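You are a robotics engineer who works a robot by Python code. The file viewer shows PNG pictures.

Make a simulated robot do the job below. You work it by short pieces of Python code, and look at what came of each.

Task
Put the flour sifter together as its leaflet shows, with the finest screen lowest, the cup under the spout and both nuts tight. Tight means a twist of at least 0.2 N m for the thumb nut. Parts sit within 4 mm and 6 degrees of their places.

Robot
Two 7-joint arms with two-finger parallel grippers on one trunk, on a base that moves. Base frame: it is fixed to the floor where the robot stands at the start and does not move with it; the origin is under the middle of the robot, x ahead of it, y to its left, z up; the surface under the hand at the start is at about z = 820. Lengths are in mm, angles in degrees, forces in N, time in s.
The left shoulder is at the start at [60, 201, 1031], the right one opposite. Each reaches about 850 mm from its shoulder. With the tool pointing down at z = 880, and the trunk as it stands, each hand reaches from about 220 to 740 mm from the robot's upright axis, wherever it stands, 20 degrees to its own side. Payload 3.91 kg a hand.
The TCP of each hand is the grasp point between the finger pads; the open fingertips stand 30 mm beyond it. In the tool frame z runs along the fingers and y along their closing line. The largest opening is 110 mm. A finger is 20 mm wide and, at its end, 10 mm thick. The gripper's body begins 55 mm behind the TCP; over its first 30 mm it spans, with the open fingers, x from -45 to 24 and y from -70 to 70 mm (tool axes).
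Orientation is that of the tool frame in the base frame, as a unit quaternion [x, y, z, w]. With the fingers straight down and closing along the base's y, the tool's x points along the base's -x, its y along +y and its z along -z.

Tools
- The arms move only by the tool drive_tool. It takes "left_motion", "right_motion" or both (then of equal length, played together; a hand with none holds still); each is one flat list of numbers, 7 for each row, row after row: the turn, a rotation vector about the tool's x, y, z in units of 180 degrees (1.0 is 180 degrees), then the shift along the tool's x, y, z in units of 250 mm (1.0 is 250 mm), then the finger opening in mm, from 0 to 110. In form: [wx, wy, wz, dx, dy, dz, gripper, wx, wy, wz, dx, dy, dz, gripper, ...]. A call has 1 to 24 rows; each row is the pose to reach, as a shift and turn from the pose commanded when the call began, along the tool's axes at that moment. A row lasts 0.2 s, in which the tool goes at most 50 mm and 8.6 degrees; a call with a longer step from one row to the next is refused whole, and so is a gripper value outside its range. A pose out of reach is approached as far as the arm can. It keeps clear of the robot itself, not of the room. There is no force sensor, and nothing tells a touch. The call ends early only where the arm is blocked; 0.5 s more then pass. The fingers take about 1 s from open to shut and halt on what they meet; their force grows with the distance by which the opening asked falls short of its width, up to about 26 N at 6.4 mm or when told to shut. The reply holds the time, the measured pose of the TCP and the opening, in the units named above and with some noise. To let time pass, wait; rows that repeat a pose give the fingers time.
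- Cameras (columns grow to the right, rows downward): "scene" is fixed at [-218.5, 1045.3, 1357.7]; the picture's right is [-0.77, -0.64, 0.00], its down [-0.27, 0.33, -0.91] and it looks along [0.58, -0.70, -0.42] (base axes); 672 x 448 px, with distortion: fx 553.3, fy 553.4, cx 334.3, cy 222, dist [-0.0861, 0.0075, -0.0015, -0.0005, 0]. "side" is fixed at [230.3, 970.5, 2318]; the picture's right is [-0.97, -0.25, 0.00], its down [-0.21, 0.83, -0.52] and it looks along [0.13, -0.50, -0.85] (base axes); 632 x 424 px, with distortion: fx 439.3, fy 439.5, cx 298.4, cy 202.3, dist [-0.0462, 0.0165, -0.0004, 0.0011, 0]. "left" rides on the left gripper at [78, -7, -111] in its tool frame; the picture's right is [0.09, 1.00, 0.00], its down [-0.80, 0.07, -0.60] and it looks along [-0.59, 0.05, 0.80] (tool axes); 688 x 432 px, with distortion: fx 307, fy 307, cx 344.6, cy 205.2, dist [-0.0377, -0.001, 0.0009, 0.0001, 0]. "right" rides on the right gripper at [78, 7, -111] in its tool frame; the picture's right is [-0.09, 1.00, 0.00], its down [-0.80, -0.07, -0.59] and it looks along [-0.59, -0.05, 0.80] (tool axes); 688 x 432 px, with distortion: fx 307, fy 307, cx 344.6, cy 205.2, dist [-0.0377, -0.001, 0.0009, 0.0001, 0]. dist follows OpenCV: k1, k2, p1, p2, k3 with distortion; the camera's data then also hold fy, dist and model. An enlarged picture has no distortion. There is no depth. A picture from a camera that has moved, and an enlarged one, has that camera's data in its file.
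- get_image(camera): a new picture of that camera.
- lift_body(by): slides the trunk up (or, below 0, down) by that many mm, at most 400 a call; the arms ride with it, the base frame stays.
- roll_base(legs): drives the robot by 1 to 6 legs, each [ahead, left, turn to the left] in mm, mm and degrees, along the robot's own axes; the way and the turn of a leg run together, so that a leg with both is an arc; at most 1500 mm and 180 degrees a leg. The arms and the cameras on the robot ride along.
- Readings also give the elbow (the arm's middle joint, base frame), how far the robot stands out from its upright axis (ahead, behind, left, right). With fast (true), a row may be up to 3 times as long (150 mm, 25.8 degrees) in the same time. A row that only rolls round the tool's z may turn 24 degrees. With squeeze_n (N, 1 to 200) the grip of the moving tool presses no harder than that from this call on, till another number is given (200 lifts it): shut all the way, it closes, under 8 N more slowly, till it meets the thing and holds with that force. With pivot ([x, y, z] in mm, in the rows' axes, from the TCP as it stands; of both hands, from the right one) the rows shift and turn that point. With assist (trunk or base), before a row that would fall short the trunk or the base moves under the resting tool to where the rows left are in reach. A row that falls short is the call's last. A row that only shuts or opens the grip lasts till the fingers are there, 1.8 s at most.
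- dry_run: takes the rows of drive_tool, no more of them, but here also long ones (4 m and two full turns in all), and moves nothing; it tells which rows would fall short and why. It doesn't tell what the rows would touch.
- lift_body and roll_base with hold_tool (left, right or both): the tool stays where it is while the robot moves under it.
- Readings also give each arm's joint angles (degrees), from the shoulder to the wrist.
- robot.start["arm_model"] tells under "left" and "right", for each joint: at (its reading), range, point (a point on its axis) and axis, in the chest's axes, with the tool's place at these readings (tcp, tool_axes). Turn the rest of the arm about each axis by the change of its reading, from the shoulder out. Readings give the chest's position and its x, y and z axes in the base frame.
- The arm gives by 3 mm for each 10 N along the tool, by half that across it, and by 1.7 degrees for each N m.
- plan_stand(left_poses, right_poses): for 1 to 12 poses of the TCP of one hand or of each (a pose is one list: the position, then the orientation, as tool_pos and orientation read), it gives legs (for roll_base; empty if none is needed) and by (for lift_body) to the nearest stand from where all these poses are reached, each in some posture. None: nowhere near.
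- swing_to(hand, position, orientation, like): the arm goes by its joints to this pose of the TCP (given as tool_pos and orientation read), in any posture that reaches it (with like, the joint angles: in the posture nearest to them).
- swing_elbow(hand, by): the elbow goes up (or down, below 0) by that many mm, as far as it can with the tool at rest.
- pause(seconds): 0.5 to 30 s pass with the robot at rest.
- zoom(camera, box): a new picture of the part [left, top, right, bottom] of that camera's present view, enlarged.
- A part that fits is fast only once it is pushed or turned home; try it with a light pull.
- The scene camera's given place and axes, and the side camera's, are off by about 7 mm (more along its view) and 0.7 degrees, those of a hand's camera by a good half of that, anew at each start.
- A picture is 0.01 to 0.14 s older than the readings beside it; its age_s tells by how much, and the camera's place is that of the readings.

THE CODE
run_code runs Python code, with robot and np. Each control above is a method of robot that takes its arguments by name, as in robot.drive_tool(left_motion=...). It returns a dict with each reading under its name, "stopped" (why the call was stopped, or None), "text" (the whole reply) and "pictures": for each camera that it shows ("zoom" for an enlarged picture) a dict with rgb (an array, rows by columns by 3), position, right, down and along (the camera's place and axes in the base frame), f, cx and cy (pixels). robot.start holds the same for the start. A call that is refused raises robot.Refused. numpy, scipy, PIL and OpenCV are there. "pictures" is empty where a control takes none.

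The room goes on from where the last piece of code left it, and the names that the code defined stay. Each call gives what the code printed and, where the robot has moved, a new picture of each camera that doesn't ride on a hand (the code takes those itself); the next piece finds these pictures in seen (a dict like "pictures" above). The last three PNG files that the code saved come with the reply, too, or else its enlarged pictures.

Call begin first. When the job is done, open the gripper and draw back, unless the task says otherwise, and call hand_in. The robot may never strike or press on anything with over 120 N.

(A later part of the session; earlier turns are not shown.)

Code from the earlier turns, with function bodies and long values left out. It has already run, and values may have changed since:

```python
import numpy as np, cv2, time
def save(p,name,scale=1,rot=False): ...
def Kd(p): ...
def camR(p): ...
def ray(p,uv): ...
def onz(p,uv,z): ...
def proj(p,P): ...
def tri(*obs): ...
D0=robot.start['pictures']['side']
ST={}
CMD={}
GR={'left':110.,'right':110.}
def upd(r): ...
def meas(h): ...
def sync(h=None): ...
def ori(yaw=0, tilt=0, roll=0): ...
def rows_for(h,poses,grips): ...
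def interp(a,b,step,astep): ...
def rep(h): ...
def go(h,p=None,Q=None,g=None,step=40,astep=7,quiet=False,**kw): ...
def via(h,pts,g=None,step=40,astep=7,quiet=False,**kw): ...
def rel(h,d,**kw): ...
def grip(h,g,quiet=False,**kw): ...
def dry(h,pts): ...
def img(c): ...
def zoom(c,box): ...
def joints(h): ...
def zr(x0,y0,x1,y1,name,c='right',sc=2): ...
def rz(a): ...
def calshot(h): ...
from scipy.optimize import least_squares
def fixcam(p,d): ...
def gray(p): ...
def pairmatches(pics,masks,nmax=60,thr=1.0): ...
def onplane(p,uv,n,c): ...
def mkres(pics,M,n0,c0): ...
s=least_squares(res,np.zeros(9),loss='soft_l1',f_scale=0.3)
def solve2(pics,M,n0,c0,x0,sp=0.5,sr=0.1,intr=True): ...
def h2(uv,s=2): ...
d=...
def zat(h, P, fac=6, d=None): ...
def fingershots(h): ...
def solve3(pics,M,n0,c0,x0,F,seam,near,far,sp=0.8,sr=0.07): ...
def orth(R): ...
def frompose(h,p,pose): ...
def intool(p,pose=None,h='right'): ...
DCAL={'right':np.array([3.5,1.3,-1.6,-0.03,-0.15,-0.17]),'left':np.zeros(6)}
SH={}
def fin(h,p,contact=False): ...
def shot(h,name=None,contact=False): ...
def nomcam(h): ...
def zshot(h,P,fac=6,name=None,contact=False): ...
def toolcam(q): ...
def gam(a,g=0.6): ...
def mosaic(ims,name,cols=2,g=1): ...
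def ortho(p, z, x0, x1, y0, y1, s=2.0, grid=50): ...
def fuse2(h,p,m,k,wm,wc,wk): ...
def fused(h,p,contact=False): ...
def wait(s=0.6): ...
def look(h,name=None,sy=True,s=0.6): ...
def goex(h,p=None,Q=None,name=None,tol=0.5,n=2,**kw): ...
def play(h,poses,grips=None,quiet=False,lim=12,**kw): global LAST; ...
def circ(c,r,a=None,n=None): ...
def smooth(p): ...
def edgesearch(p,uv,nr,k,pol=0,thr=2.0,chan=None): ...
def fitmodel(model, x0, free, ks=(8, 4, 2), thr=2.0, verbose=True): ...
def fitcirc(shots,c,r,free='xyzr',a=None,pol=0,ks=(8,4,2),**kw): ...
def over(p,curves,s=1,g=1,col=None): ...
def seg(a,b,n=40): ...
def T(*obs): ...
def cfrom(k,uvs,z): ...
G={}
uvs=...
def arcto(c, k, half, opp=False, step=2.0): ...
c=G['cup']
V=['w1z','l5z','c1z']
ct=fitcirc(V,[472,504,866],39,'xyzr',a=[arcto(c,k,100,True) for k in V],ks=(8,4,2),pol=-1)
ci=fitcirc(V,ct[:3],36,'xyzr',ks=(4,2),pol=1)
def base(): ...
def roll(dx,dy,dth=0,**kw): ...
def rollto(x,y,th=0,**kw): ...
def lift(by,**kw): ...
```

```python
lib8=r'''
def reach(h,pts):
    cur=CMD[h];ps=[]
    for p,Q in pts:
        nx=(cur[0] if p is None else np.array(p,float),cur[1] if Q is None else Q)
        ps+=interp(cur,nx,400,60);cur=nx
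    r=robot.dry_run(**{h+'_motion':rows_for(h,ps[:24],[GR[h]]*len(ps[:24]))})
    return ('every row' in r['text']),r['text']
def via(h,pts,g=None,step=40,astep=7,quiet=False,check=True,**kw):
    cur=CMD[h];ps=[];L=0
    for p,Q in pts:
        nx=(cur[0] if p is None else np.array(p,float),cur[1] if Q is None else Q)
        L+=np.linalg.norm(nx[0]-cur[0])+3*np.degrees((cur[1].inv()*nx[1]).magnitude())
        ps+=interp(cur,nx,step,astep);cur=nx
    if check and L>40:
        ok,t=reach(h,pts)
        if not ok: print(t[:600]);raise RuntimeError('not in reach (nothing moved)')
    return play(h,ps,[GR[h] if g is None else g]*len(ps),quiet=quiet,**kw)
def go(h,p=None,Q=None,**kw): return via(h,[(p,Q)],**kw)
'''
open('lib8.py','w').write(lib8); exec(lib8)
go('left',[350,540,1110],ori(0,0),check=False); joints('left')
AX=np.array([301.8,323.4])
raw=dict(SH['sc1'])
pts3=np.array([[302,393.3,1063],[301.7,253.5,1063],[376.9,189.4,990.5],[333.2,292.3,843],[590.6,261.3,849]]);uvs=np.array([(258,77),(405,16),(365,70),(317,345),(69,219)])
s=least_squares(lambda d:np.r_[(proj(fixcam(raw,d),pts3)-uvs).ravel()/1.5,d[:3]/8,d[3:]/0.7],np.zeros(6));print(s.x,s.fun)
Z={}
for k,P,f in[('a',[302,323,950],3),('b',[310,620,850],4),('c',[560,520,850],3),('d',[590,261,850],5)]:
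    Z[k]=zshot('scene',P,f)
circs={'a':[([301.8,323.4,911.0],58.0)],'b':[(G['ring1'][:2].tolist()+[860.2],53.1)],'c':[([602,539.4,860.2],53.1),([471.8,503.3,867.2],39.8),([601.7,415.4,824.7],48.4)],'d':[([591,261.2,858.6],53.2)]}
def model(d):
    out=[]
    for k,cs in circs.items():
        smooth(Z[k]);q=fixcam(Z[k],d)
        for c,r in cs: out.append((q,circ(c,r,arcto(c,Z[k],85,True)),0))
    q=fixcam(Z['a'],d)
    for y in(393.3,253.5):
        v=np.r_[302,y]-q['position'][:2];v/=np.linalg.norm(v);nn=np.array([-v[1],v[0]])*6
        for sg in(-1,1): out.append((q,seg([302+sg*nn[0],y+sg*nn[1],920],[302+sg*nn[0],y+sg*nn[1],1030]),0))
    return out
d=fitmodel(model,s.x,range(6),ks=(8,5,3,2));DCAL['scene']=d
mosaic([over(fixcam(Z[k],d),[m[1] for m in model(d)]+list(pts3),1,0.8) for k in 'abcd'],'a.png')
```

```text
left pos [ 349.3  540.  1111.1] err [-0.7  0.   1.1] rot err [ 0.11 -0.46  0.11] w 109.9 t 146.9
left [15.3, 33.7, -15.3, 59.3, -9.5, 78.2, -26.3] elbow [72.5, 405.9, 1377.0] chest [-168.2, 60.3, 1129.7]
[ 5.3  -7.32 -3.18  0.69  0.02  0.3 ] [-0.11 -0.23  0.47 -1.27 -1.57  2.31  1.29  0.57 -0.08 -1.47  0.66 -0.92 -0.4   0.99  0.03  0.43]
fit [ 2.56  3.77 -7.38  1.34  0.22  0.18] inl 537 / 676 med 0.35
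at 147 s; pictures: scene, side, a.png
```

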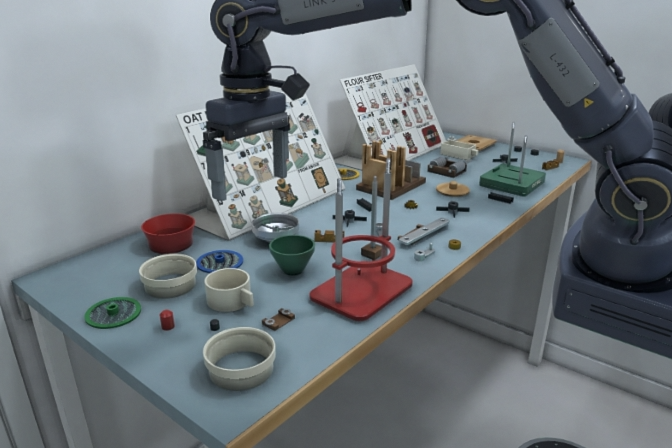

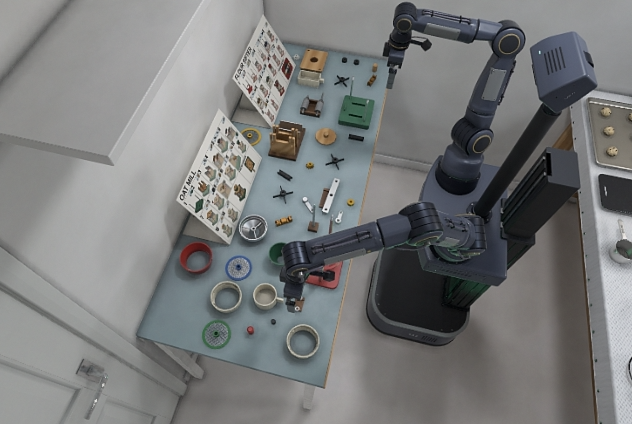

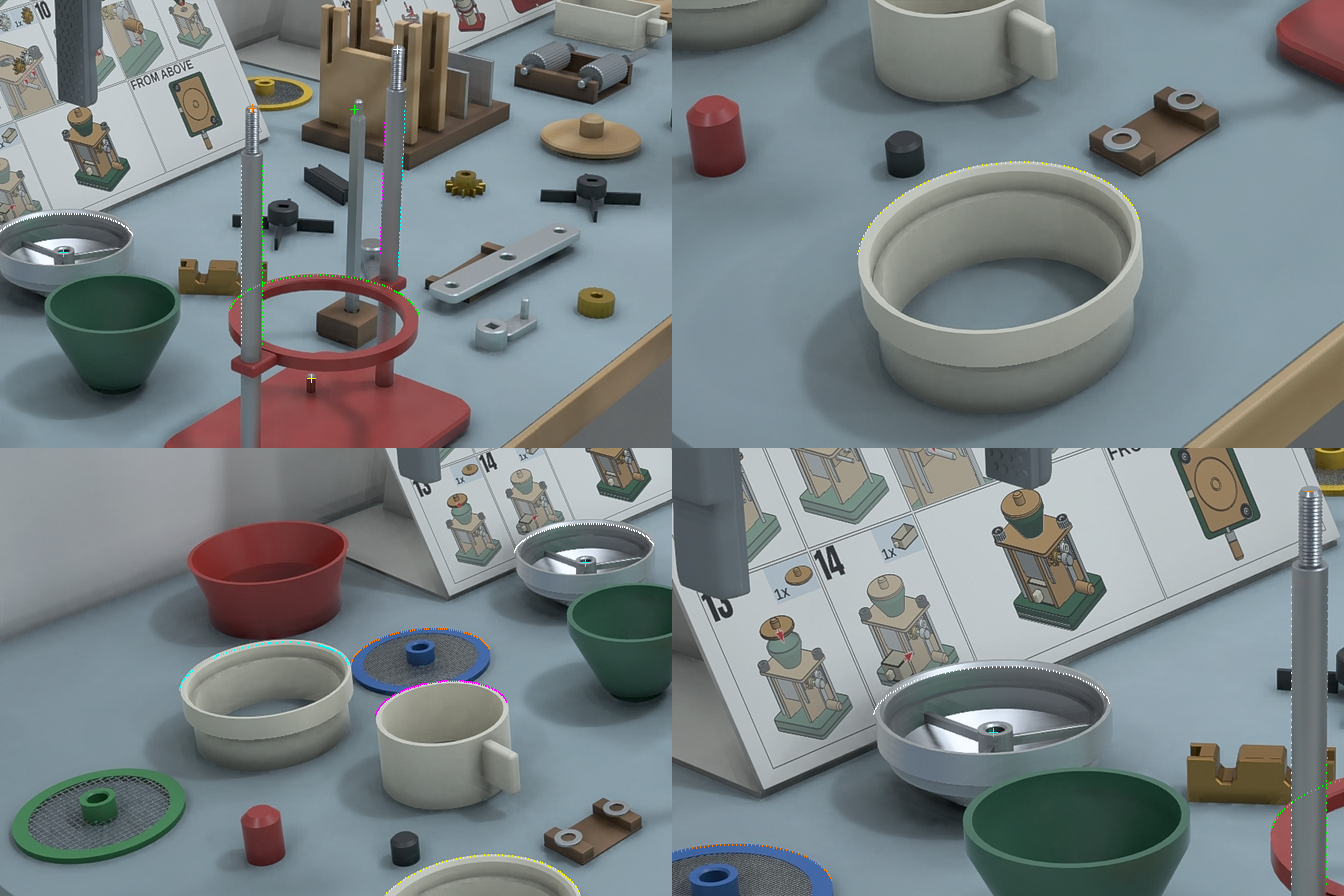

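```python
def tcp(tip,Q,d=30): return np.array(tip,float)-Q.apply([0,0,d])
Qc=ori(-1.3,25); Pc=tcp([419.5,504.5,834],Qc)
grip('left',32,quiet=True)
via('left',[([370,505,1000],Qc)],quiet=True)
goex('left',Pc-Qc.apply([0,0,45]),Qc,'c3'); joints('left')
z=zshot('left',[430,504,850],2.5,'c3z')
x=fitcirc([z],ci[:3],ci[3],'xy',a=arcto(ci,z,70,False),ks=(8,4,2),pol=1)
mosaic([over(z,[circ(ci[:3],ci[3]),[419.5,504.5,834],[408,504.8,859]],1,0.8),zshot('scene',[400,504,880],4)],'a.png')
```

```text
left at [388.86 504.51 901.16] err [ 1.05 -0.71 -0.81] [ 0.09  0.05 -0.25] w 31.6
left [28.3, 44.4, -4.1, 84.9, 0.9, 19.7, -37.3] elbow [99.1, 447.0, 1321.6] chest [-168.0, 60.3, 1129.8]
fit [470.   502.63 867.    36.68] inl 35 / 71 med 0.07
at 153 s; pictures: scene, side, a.png
```

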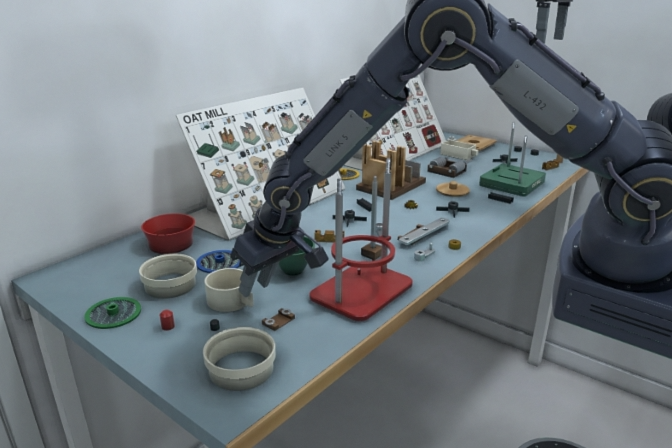

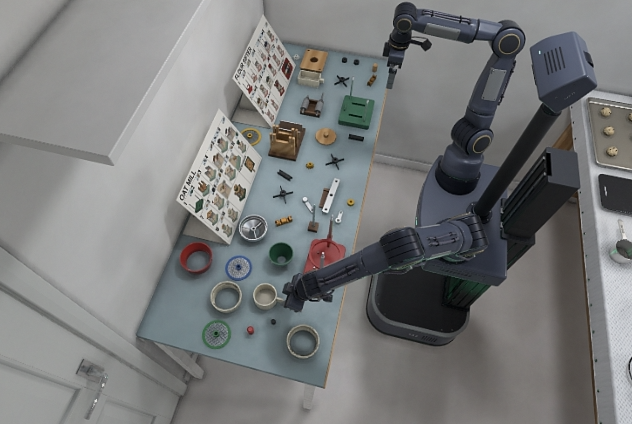

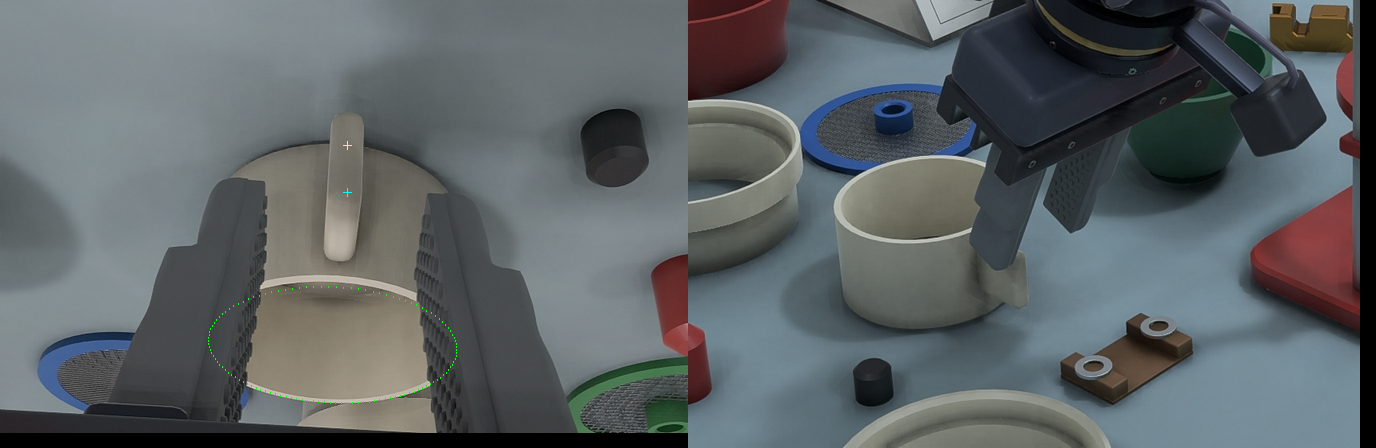

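```python
go('left',Pc+[-0.5,0,0],Qc,step=12); wait(); rep('left')
grip('left',0); wait(); q=shot('left'); Gc=q['tool']; print(Gc[0])
rel('left',[0,0,30],step=8); q=look('left'); print(ST['left_width'])
z=zshot('left',[440,504,880],2.5,'c4z')
mosaic([z,zshot('scene',[440,504,880],4)],'a.png',g=0.8)
```

```text
left pos [408.  506.7 862.4] err [1.68 1.91 1.21] rot err [ 0.13  0.15 -0.32] w 31.6 t 154.6
left pos [406.7 503.7 863.1] err [ 0.38 -1.09  1.91] rot err [0.16 0.18 0.05] w 31.6 t 155.2
left pos [406.9 503.5 860.9] err [ 0.58 -1.29 -0.29] rot err [0.05 0.29 0.02] w 7.7 t 155.9
[405.48 504.43 860.65]
left pos [407.2 504.5 892.1] err [ 0.88 -0.29  0.91] rot err [0.05 0.29 0.02] w 7.6 t 157.7
7.6
at 158 s; pictures: scene, side, a.png
```

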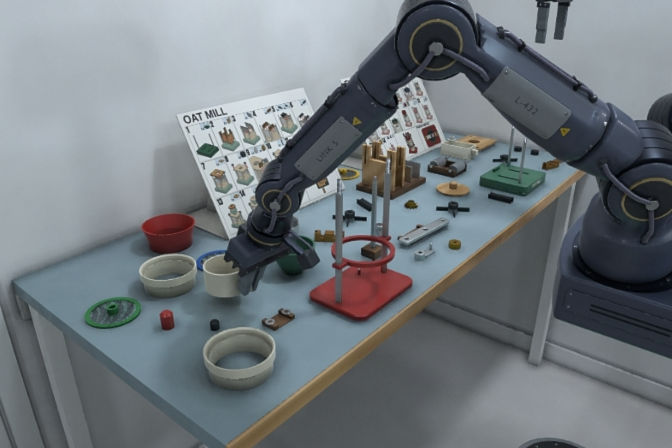

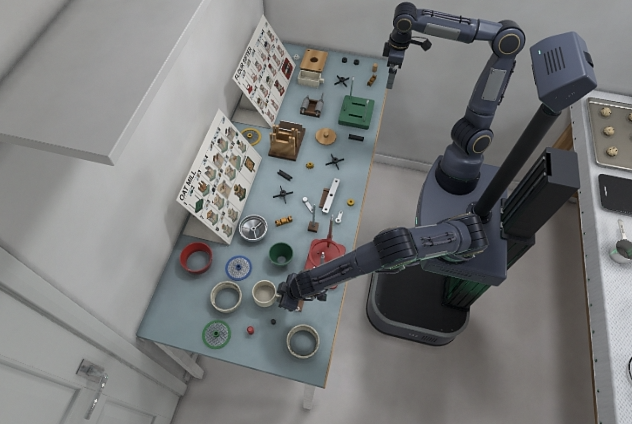

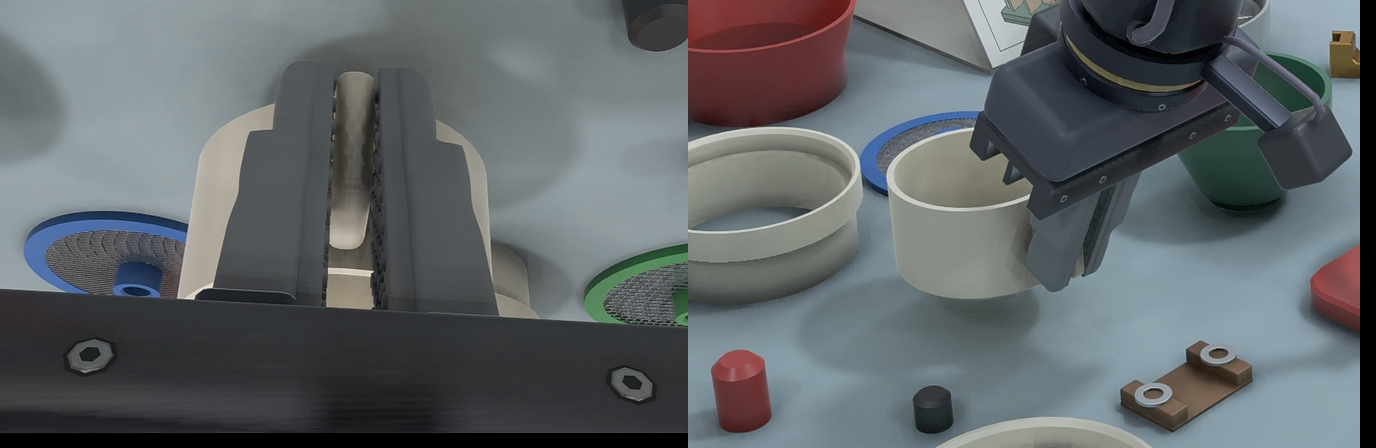

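```python
Qp=ori(0,25); offc=np.array([65.3,0.3,-41.0])
via('left',[([400,500,900],Qp),([165,495,900],Qp),([165,470,883],Qp),([165,323.1,883],Qp)],step=25); joints('left')
look('left','c5'); z=zshot('scene',[280,340,860],5,'c5s')
save(over(z,[circ([302,393.3,zz],6,np.arange(60,200,10)) for zz in(826,830,834)]+[circ(CMD['left'][0]+offc,40,arcto([230,323],z,80))],2,0.8),'a.png')
```

```text
left pos [166.9 324.2 883. ] err [1.9 1.1 0. ] rot err [ 0.32 -0.29 -0.4 ] w 7.6 t 162.6
left [32.3, 36.0, 9.9, 143.4, 21.1, -32.6, -52.1] elbow [56.8, 455.8, 1351.9] chest [-167.8, 58.1, 1132.1]
at 163 s; pictures: scene, side, a.png
```

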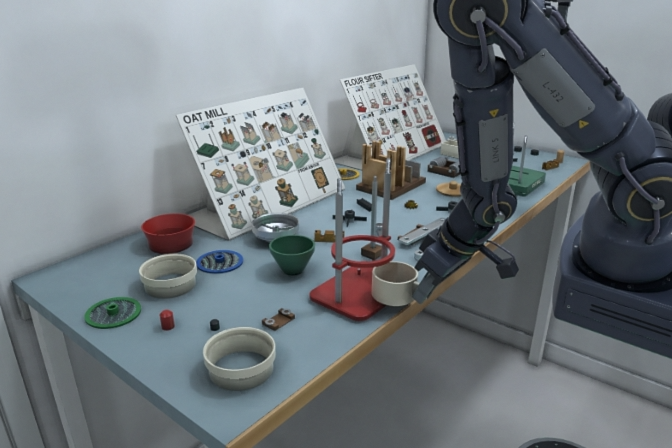

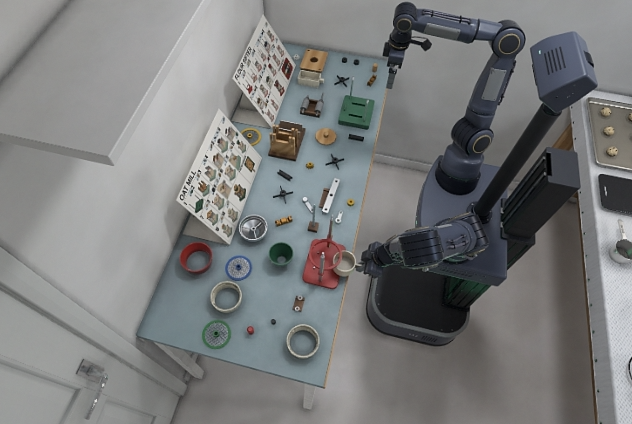

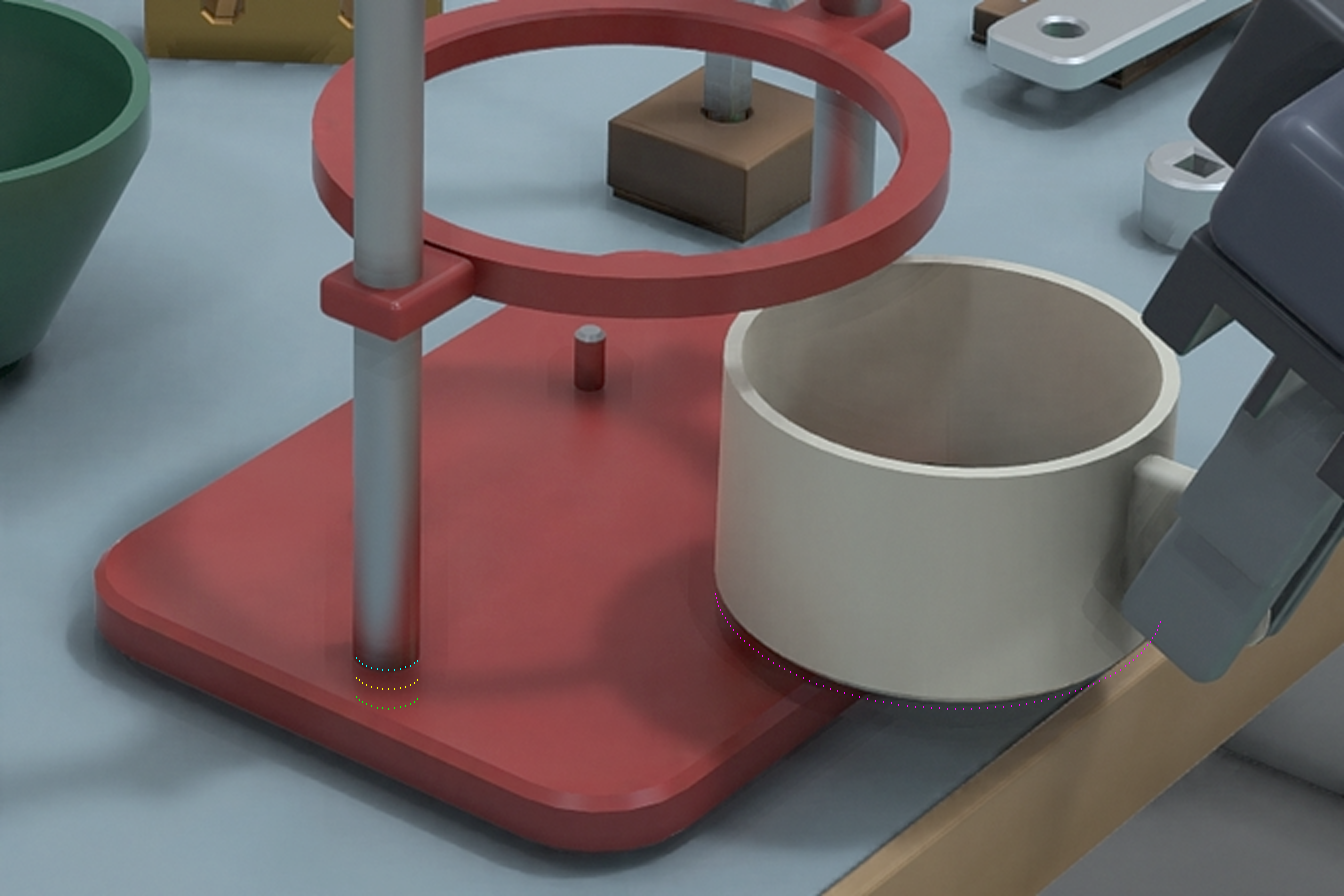

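```python
via('left',[([200,323.1,879],Qp),([233,323.1,878],Qp)],step=12)
look('left','c6'); z=zshot('scene',[290,330,865],5,'c6s'); zd=zshot('side',[290,330,865],6,'c6d')
cb=CMD['left'][0]+offc; print(cb)
x=fitcirc([z],cb+[0,0,47.5],40,'xy',a=arcto(cb,z,110,False),ks=(8,4,2))
mosaic([over(z,[circ(np.r_[AX,834+47.5],40),circ(x[:3],40)],1,0.8),zd],'a.png')
```

```text
left pos [232.6 321.4 877.6] err [-0.4 -1.7 -0.4] rot err [ 0.02 -0.07 -0.11] w 7.6 t 164.7
[296.44 321.99 836.48]
fit [295.09 322.23 883.98  40.  ] inl 51 / 111 med 0.50
at 165 s; pictures: scene, side, a.png
```

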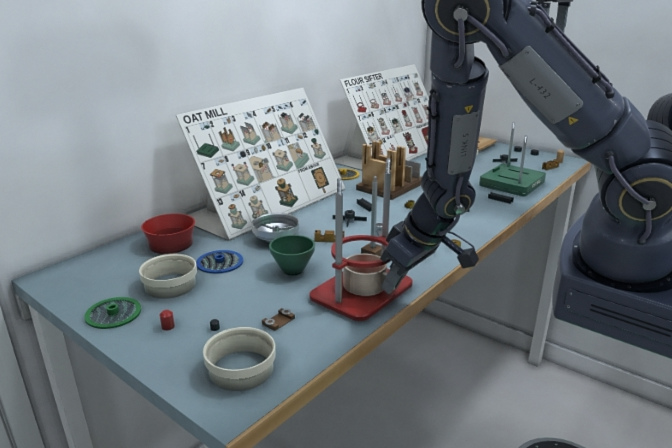

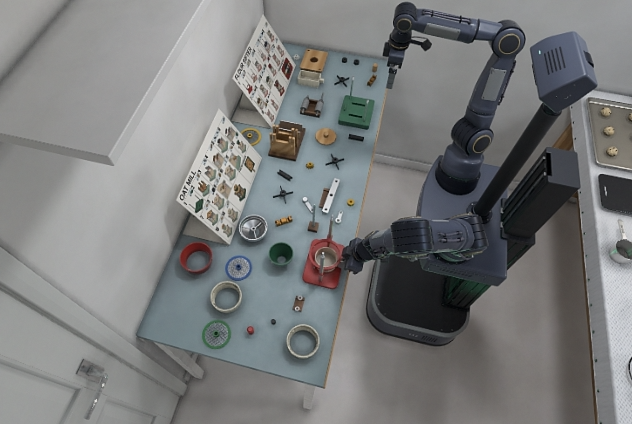

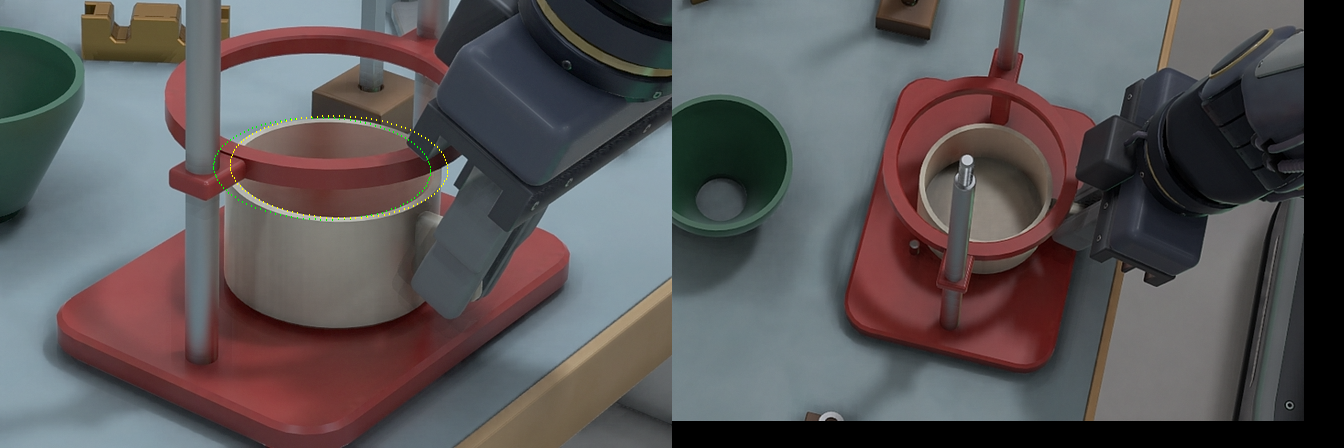

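```python
rel('left',[4.8,1.2,-1],step=3); rel('left',[0,0,-1.8],step=2); wait(); rep('left')
grip('left',26); wait()
go('left',CMD['left'][0]+[-35,0,25],step=10,quiet=True)
via('left',[([170,323,1000],Qp),([200,323,1130],ori(0,5)),([310,323,1150],ori(0,-15))],g=70,quiet=True)
look('left','c7'); z=zshot('left',[295,323,880],3,'c7z')
xr=fitcirc([z],[301.8,323.4,911],58,'xy',ks=(8,4,2))
x=fitcirc([z],[301.8,323.4,881.3],36.8,'xy',ks=(10,5,2),pol=1)
mosaic([over(z,[circ(xr[:3],58),circ(x[:3],36.8),seg([240,323.4,873],[262,323.4,873])],1,0.8),zshot('scene',[290,330,865],5)],'a.png')
```

```text
left pos [237.5 324.8 876.5] err [1.56 1.91 0.02] rot err [0.25 0.17 0.1 ] w 7.6 t 166.0
left pos [237.  324.5 874.7] err [1.06 1.61 0.02] rot err [0.14 0.06 0.08] w 7.6 t 166.7
left pos [237.  324.5 874.7] err [1.06 1.61 0.02] rot err [0.25 0.06 0.1 ] w 7.6 t 167.3
left pos [237.2 322.5 876.6] err [ 1.26 -0.39  1.92] rot err [0.25 0.06 0.1 ] w 26.4 t 168.1
fit [300.85 324.22 911.    58.  ] inl 101 / 120 med 0.11
fit [302.07 324.09 881.3   36.8 ] inl 93 / 120 med 0.28
at 174 s; pictures: scene, side, a.png
```

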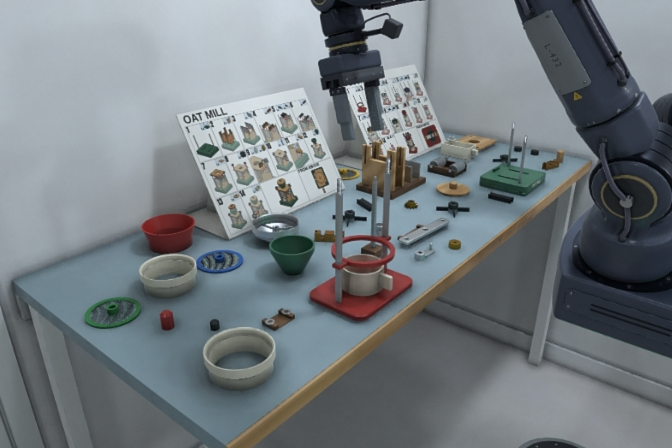

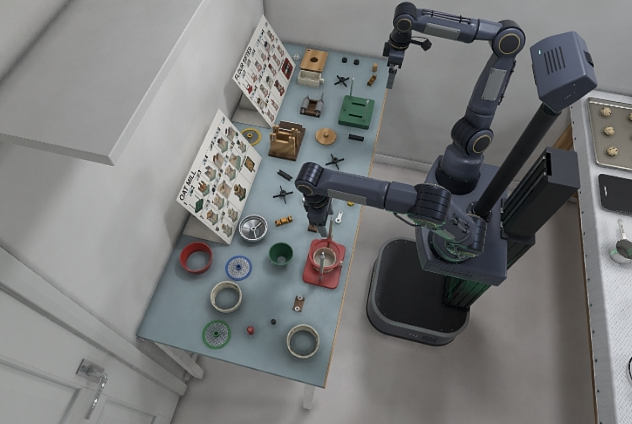

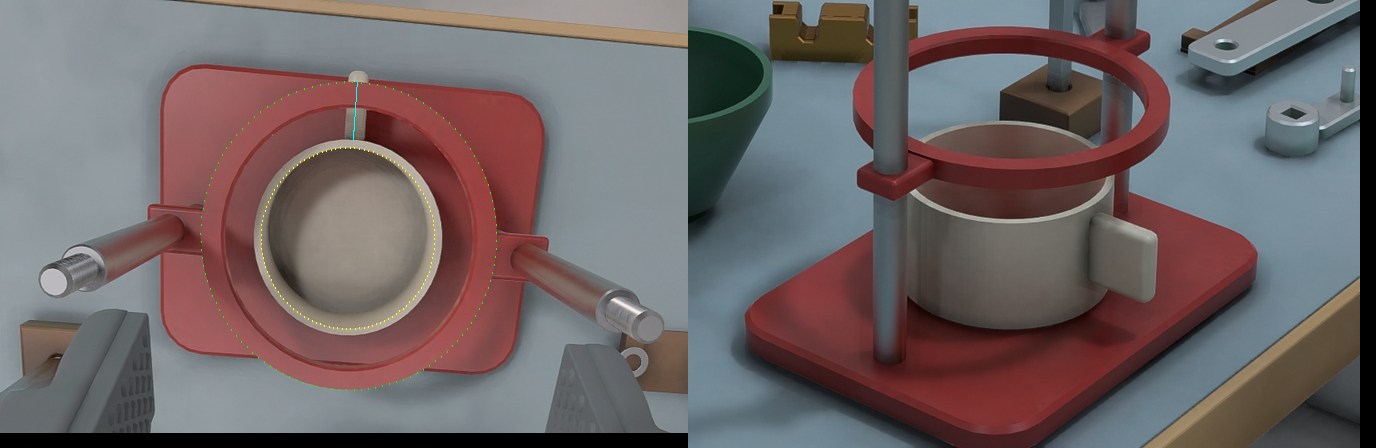

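```python
def planeview(p,O,U,V,u0,u1,v0,v1,s=2.5,grid=20):
    us=np.arange(u0,u1,1/s);vs=np.arange(v0,v1,1/s);A,B=np.meshgrid(us,vs)
    P=np.array(O)+A[...,None]*np.array(U)+B[...,None]*np.array(V)
    Q=(P.reshape(-1,3)-p['position'])@camR(p);K,d=Kd(p)
    x=Q[:,0]/Q[:,2];y=Q[:,1]/Q[:,2];r2=x*x+y*y;k=1+d[0]*r2+d[1]*r2*r2
    a=cv2.remap(gam(p['rgb'],0.7),(K[0,0]*x*k+K[0,2]).reshape(A.shape).astype(np.float32),(K[1,1]*y*k+K[1,2]).reshape(A.shape).astype(np.float32),cv2.INTER_CUBIC)
    if grid:
        for gu in np.arange(np.ceil(u0/grid)*grid,u1,grid):
            cv2.putText(a,'%d'%gu,(int((gu-u0)*s)-10,10),0,0.35,(255,255,0),1)
            for gv in np.arange(np.ceil(v0/grid)*grid,v1,grid): cv2.drawMarker(a,(int(round((gu-u0)*s)),int(round((gv-v0)*s))),(255,255,0),0,3,1)
        for gv in np.arange(np.ceil(v0/grid)*grid,v1,grid): cv2.putText(a,'%d'%gv,(0,int((gv-v0)*s)+4),0,0.35,(255,255,0),1)
    return a
ims=[]
for yaw in(-45,45):
    go('left',[300,540,1130],ori(yaw,0),g=20,quiet=True) if yaw==-45 else None
    go('left',[280,560,1020],ori(yaw,0),g=20,quiet=True); look('left'); t,Q=CMD['left']
    z=zshot('scene',t+[0,0,100],1.8)
    ims.append(planeview(z,t,Q.apply([0,1,0] if yaw==-45 else [1,0,0]),Q.apply([0,0,1]),-130,130,-270,50))
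mosaic(ims,'a.png')
```

```text
left hand would fall short: row 1 (row 1: joint 6, 7 at its end (1 is at the shoulder); short by 137.0 mm and 30.0 degrees; another posture of the arm reaches the last pose; with assist the robot looks for a place from which the rows are in reach)
Traceback (most recent call last):
  File "code41", line 16, in <module>
    go('left',[300,540,1130],ori(yaw,0),g=20,quiet=True) if yaw==-45 else None
    ~~^^^^^^^^^^^^^^^^^^^^^^^^^^^^^^^^^^^^^^^^^^^^^^^^^^
RuntimeError: not in reach (nothing moved)
at 174 s; pictures: scene, side
```

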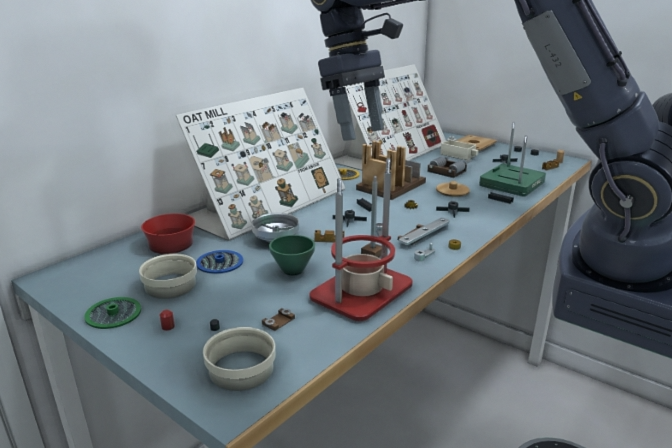

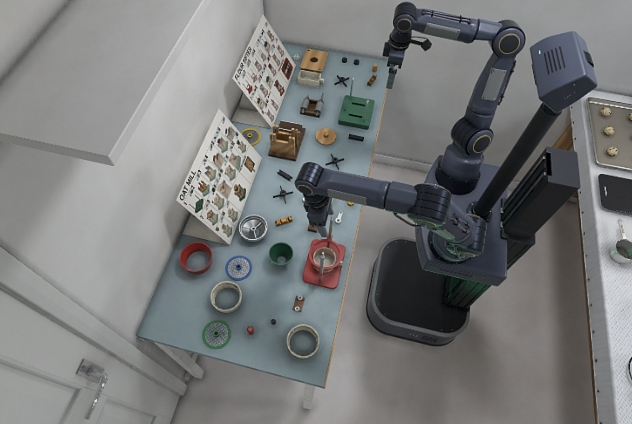

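```python
upd(robot.pause(seconds=0.5)); joints('left'); joints('right')
print(reach('left',[([300,540,1130],ori(0,0))]))
print(reach('left',[([300,540,1130],ori(45,0))]))
```

```text
left [0.9, 30.2, 4.8, 72.1, 159.0, -94.7, -172.2] elbow [62.6, 361.8, 1405.3] chest [-167.3, 57.8, 1132.3]
right [-31.3, 1.0, -27.4, 85.5, -19.7, 94.6, 2.5] elbow [-103.5, -254.8, 1451.5] chest [-167.3, 57.8, 1132.3]
(False, 'left hand would fall short: row 1 (row 1: joint 6, 7 at its end (1 is at the shoulder); short by 12.0 mm and 1.0 degrees; another posture of the arm reaches the last pose; with assist the robot looks for a place from which the rows are in reach)')
(True, 'every row is in reach')
at 175 s; pictures: scene, side
```

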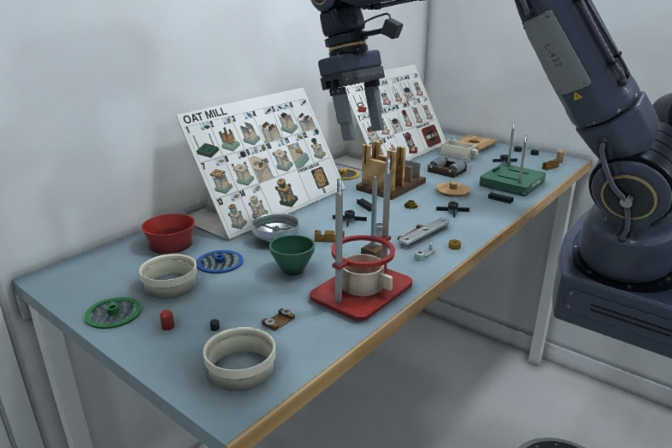

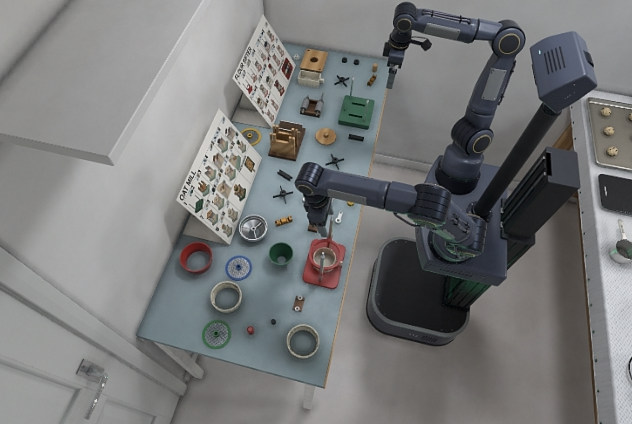

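```python
def swing(h,p,Q,like):
    r=upd(robot.swing_to(hand=h,position=[float(v) for v in p],orientation=[float(v) for v in Q.as_quat()],like=[float(v) for v in like]))
    head=r['text'].split('time_s')[0].strip()
    if head or r['stopped']: print('NOTE',head,r['stopped'])
    sync(h); look(h); joints(h)
go('left',[230,420,1240],ori(40,8))
swing('left',[230,420,1240],ori(0,0),[5,10,-5,75,-15,95,-10])
```

```text
left pos [ 229.1  420.8 1241.1] err [-0.9  0.8  1.1] rot err [-0.34 -0.29 -0.4 ] w 70.2 t 177.4
left [3.0, 4.9, -4.5, 82.5, -19.5, 90.0, -7.9] elbow [-80.9, 377.1, 1446.0] chest [-167.6, 59.8, 1130.0]
at 183 s; pictures: scene, side
```

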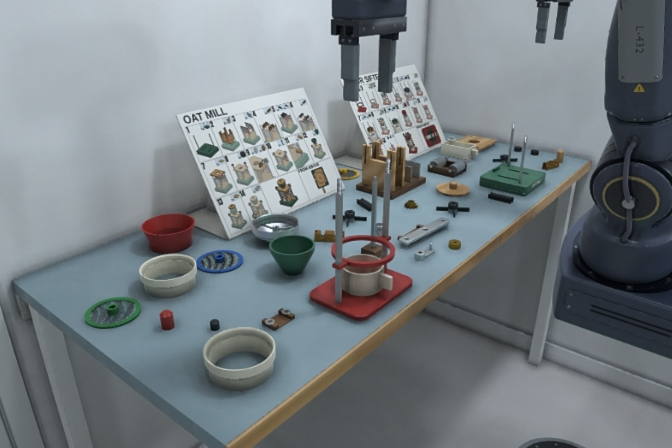

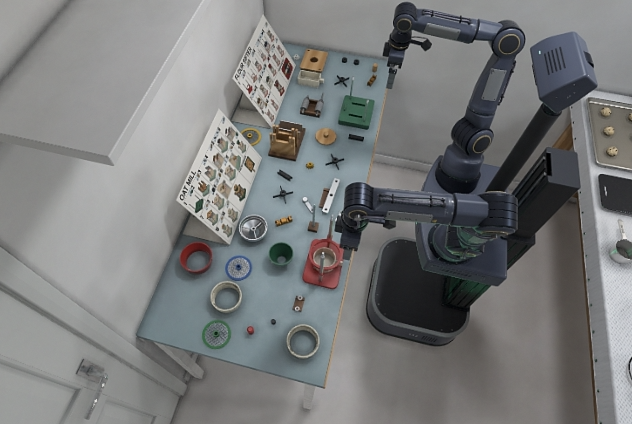

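```python
ims=[]
go('left',[290,560,1150],ori(-43,0),g=20,quiet=True)
for yaw in(-43,47):
    go('left',[290,560,1000],ori(yaw,0),g=20,quiet=True); look('left'); t,Q=CMD['left']
    z=zshot('scene',t+[0,0,100],1.8)
    ims.append(planeview(z,t,Q.apply([0,1,0] if yaw<0 else [1,0,0]),Q.apply([0,0,1]),-130,130,-270,50))
mosaic(ims,'a.png')
```

```text
at 192 s; pictures: scene, side, a.png
```

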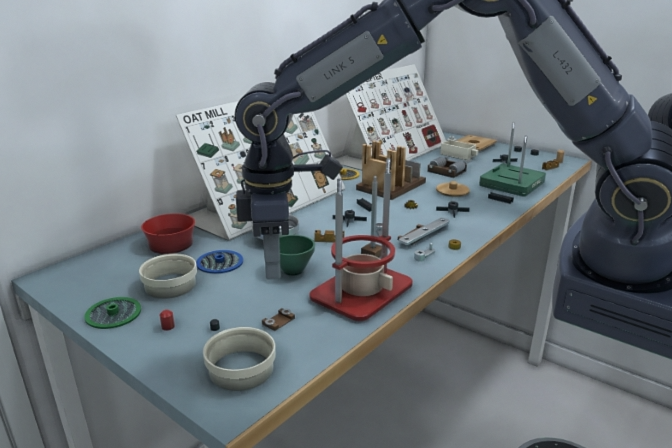

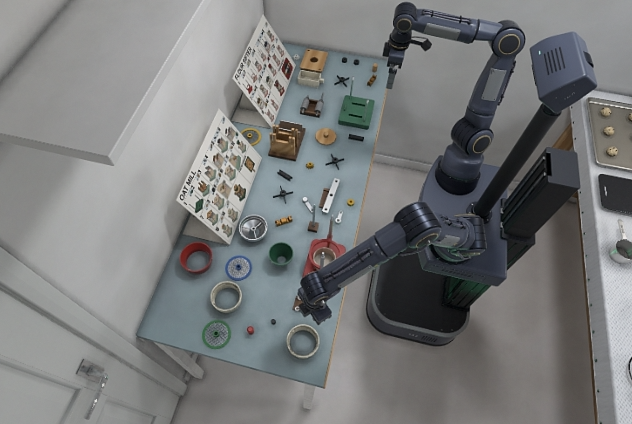

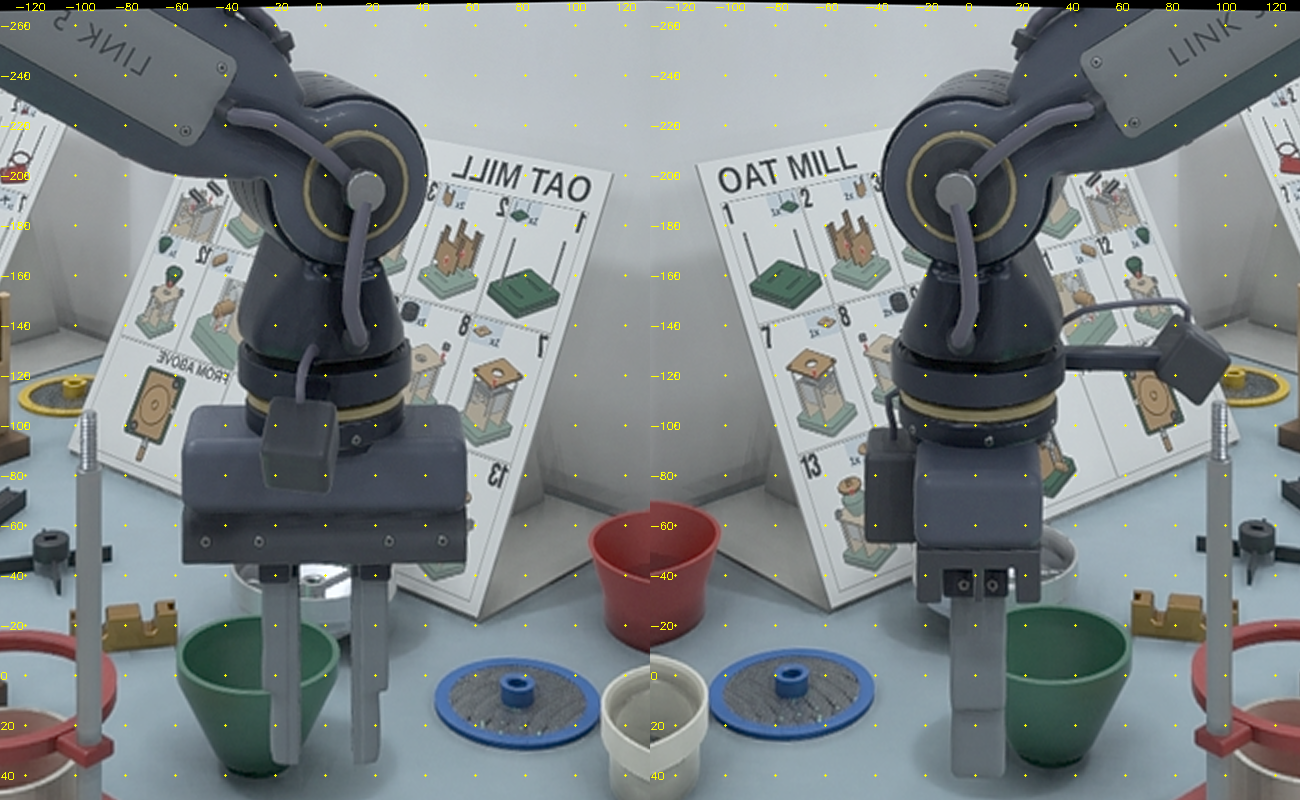

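```python
go('left',[290,560,1160],ori(47,0),quiet=True); go('left',[290,450,1170],ori(0,0),quiet=True)
rollto(-50,40)
via('left',[([500,300,1120],None),([570,261,960],ori(0,0))],g=40,quiet=True); look('left','f1'); z1=zshot('left',[591,261,850],3,'f1z')
go('left',[591,261,905],ori(0,0),quiet=True); look('left','f2'); z2=zshot('left',[591,261,846],5,'f2z')
h1=fitcirc([z1],[590.6,261.3,849],8,'xy',ks=(12,6,3,2),pol=-1)
h2_=fitcirc([z2],[590.6,261.3,849],5.36,'xy',ks=(16,8,3,2),pol=1)
mosaic([over(z1,[circ(h1[:3],8)],1,0.8),over(z2,[circ(h2_[:3],5.36)],1,0.8)],'a.png')
```

```text
base [-52.8, 35.0, 0.2] trunk [-574.0, 16.0] out [504.0, 287.0, 447.0, 375.0]
fit [590.45 261.12 849.     8.  ] inl 117 / 120 med 0.09
fit [589.53 260.59 849.     5.36] inl 104 / 120 med 0.20
at 203 s; pictures: scene, side, a.png
```

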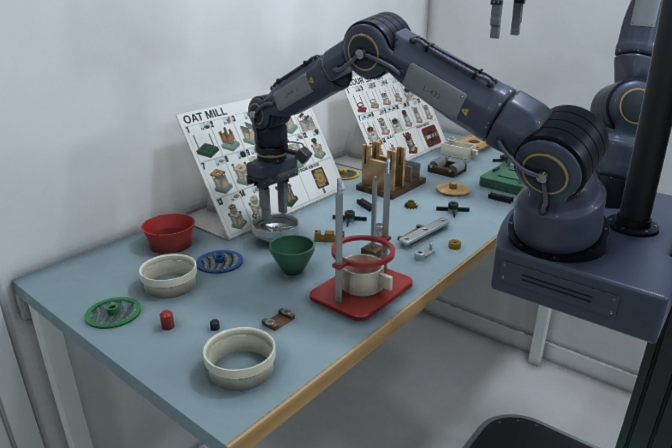

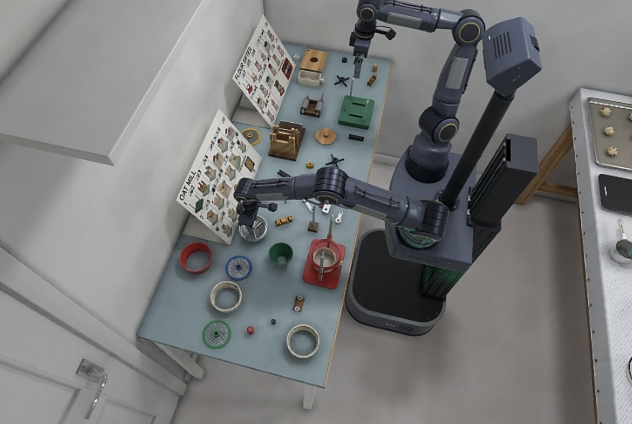

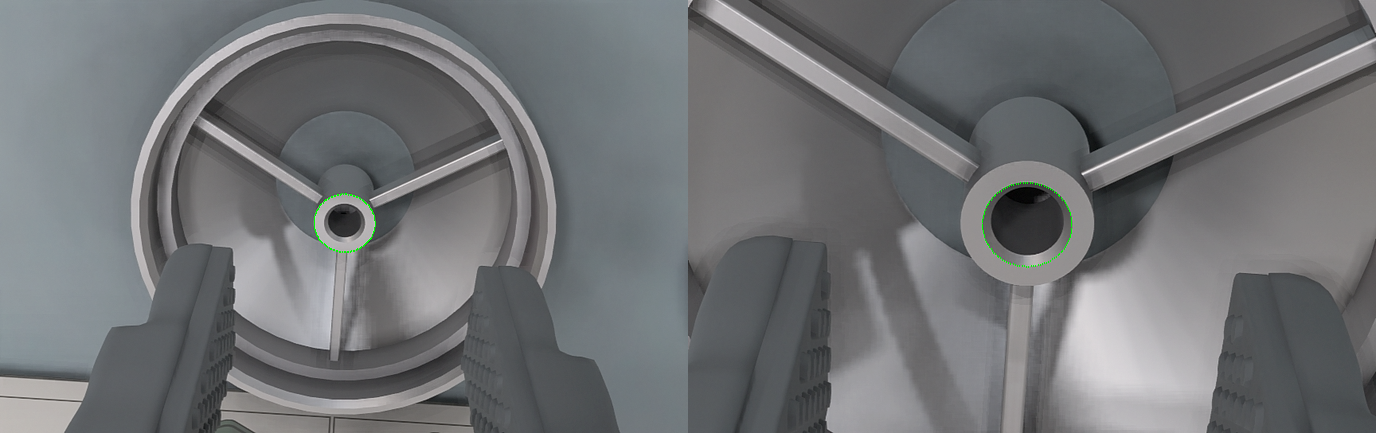

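```python
def oncyl(p,uv,c,r,far=False):
    o,v=ray(p,uv);d=o[:2]-np.array(c[:2]);a=v[:2]@v[:2];b=d@v[:2];D=b*b-a*(d@d-r*r)
    t=(-b+(1 if far else -1)*np.sqrt(max(D,0)))/a;return o+v*t
print('spoke top',oncyl(z2,(402,183),h2_,8),oncyl(z2,(286,169),h2_,8),'spoke bottom',oncyl(z2,(398,152),h2_,8),'hub bottom',oncyl(z2,(345,97),h2_,8))
a,b=onz(z1,(342,255),845.5),onz(z1,(335,358),845.5);print(a,b,np.degrees(np.arctan2(*(b-a)[1::-1])))
Qf=ori(0,0)
go('left',[609.8,261,895],Qf,g=18,quiet=True); look('left'); z=zshot('left',[600,261,846],4,'f3z')
h3=fitcirc([z],[590.2,261,849],5.36,'xy',ks=(16,8,3,2),pol=1); print(CMD['left'][0])
save(over(z,[circ(h3[:3],5.36)],1,0.8),'a.png')
```

```text
spoke top [586.92 268.16 841.36] [585.18 253.87 843.78] spoke bottom [585.95 267.75 833.82] hub bottom [581.53 260.68 827.83]
[601.24 261.27 845.5 ] [634.07 261.5  845.5 ] 0.39717414968503834
fit [589.46 262.39 849.     5.36] inl 25 / 120 med 0.45
[609.78 259.47 895.01]
at 205 s; pictures: scene, side, a.png
```

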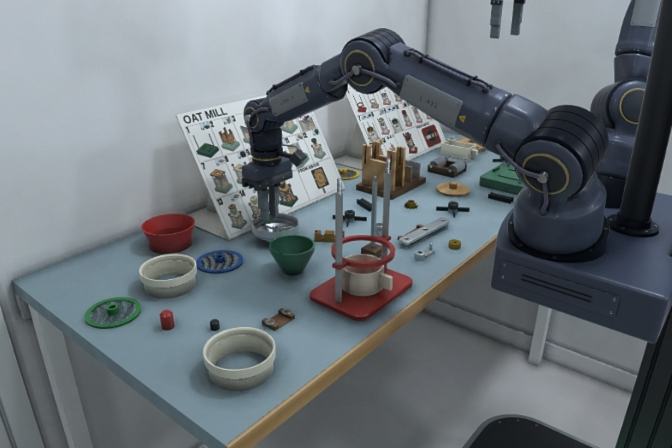

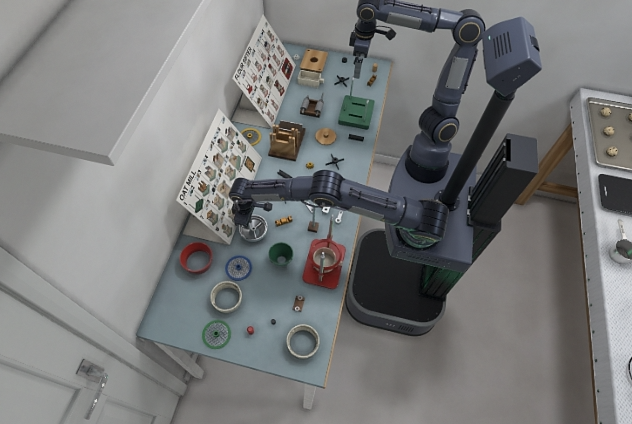

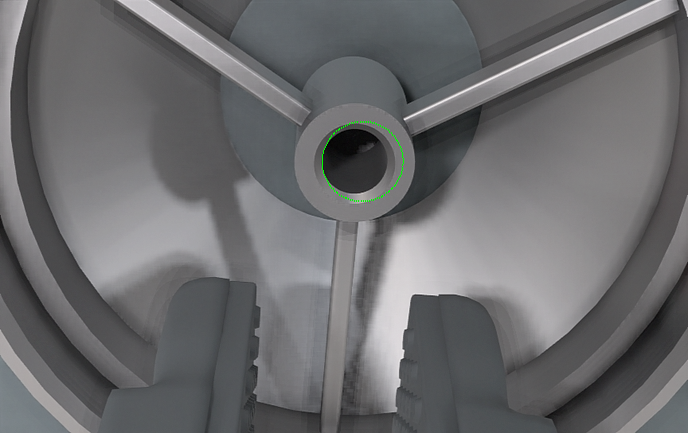

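```python
go('left',[609.5,261.3,880],Qf,step=10,quiet=True); go('left',[609.5,261.3,865.3],Qf,step=6); 
q=look('left',sy=False); print(q['tool'][0])
grip('left',0,squeeze_n=200); q=look('left',sy=False); Gf=q['tool']; print(Gf[0],ST['left_width'])
zA=zshot('left',[591,261,849],2,'f4z')
rel('left',[0,0,25],step=6); q=look('left'); print(ST['left_width'])
zB=zshot('left',CMD['left'][0]+[-19,0,-16],2,'f5z')
mosaic([zA,zB,zshot('scene',[591,261,870],6)],'a.png',g=0.8)
```

```text
left pos [610.8 261.5 863. ] err [ 1.3  0.2 -2.3] rot err [-0.23  0.46  0.11] w 18.3 t 206.4
[610.21 260.99 863.78]
left pos [611.4 260.5 863.4] err [ 1.9 -0.8 -1.9] rot err [-0.11  0.46  0.11] w 2.2 t 207.5
[610.23 260.55 864.05] 2.1
left pos [611.7 260.  888.6] err [ 2.2 -1.3 -1.7] rot err [-0.11  0.46  0.11] w 2.1 t 209.6
2.1
at 210 s; pictures: scene, side, a.png
```

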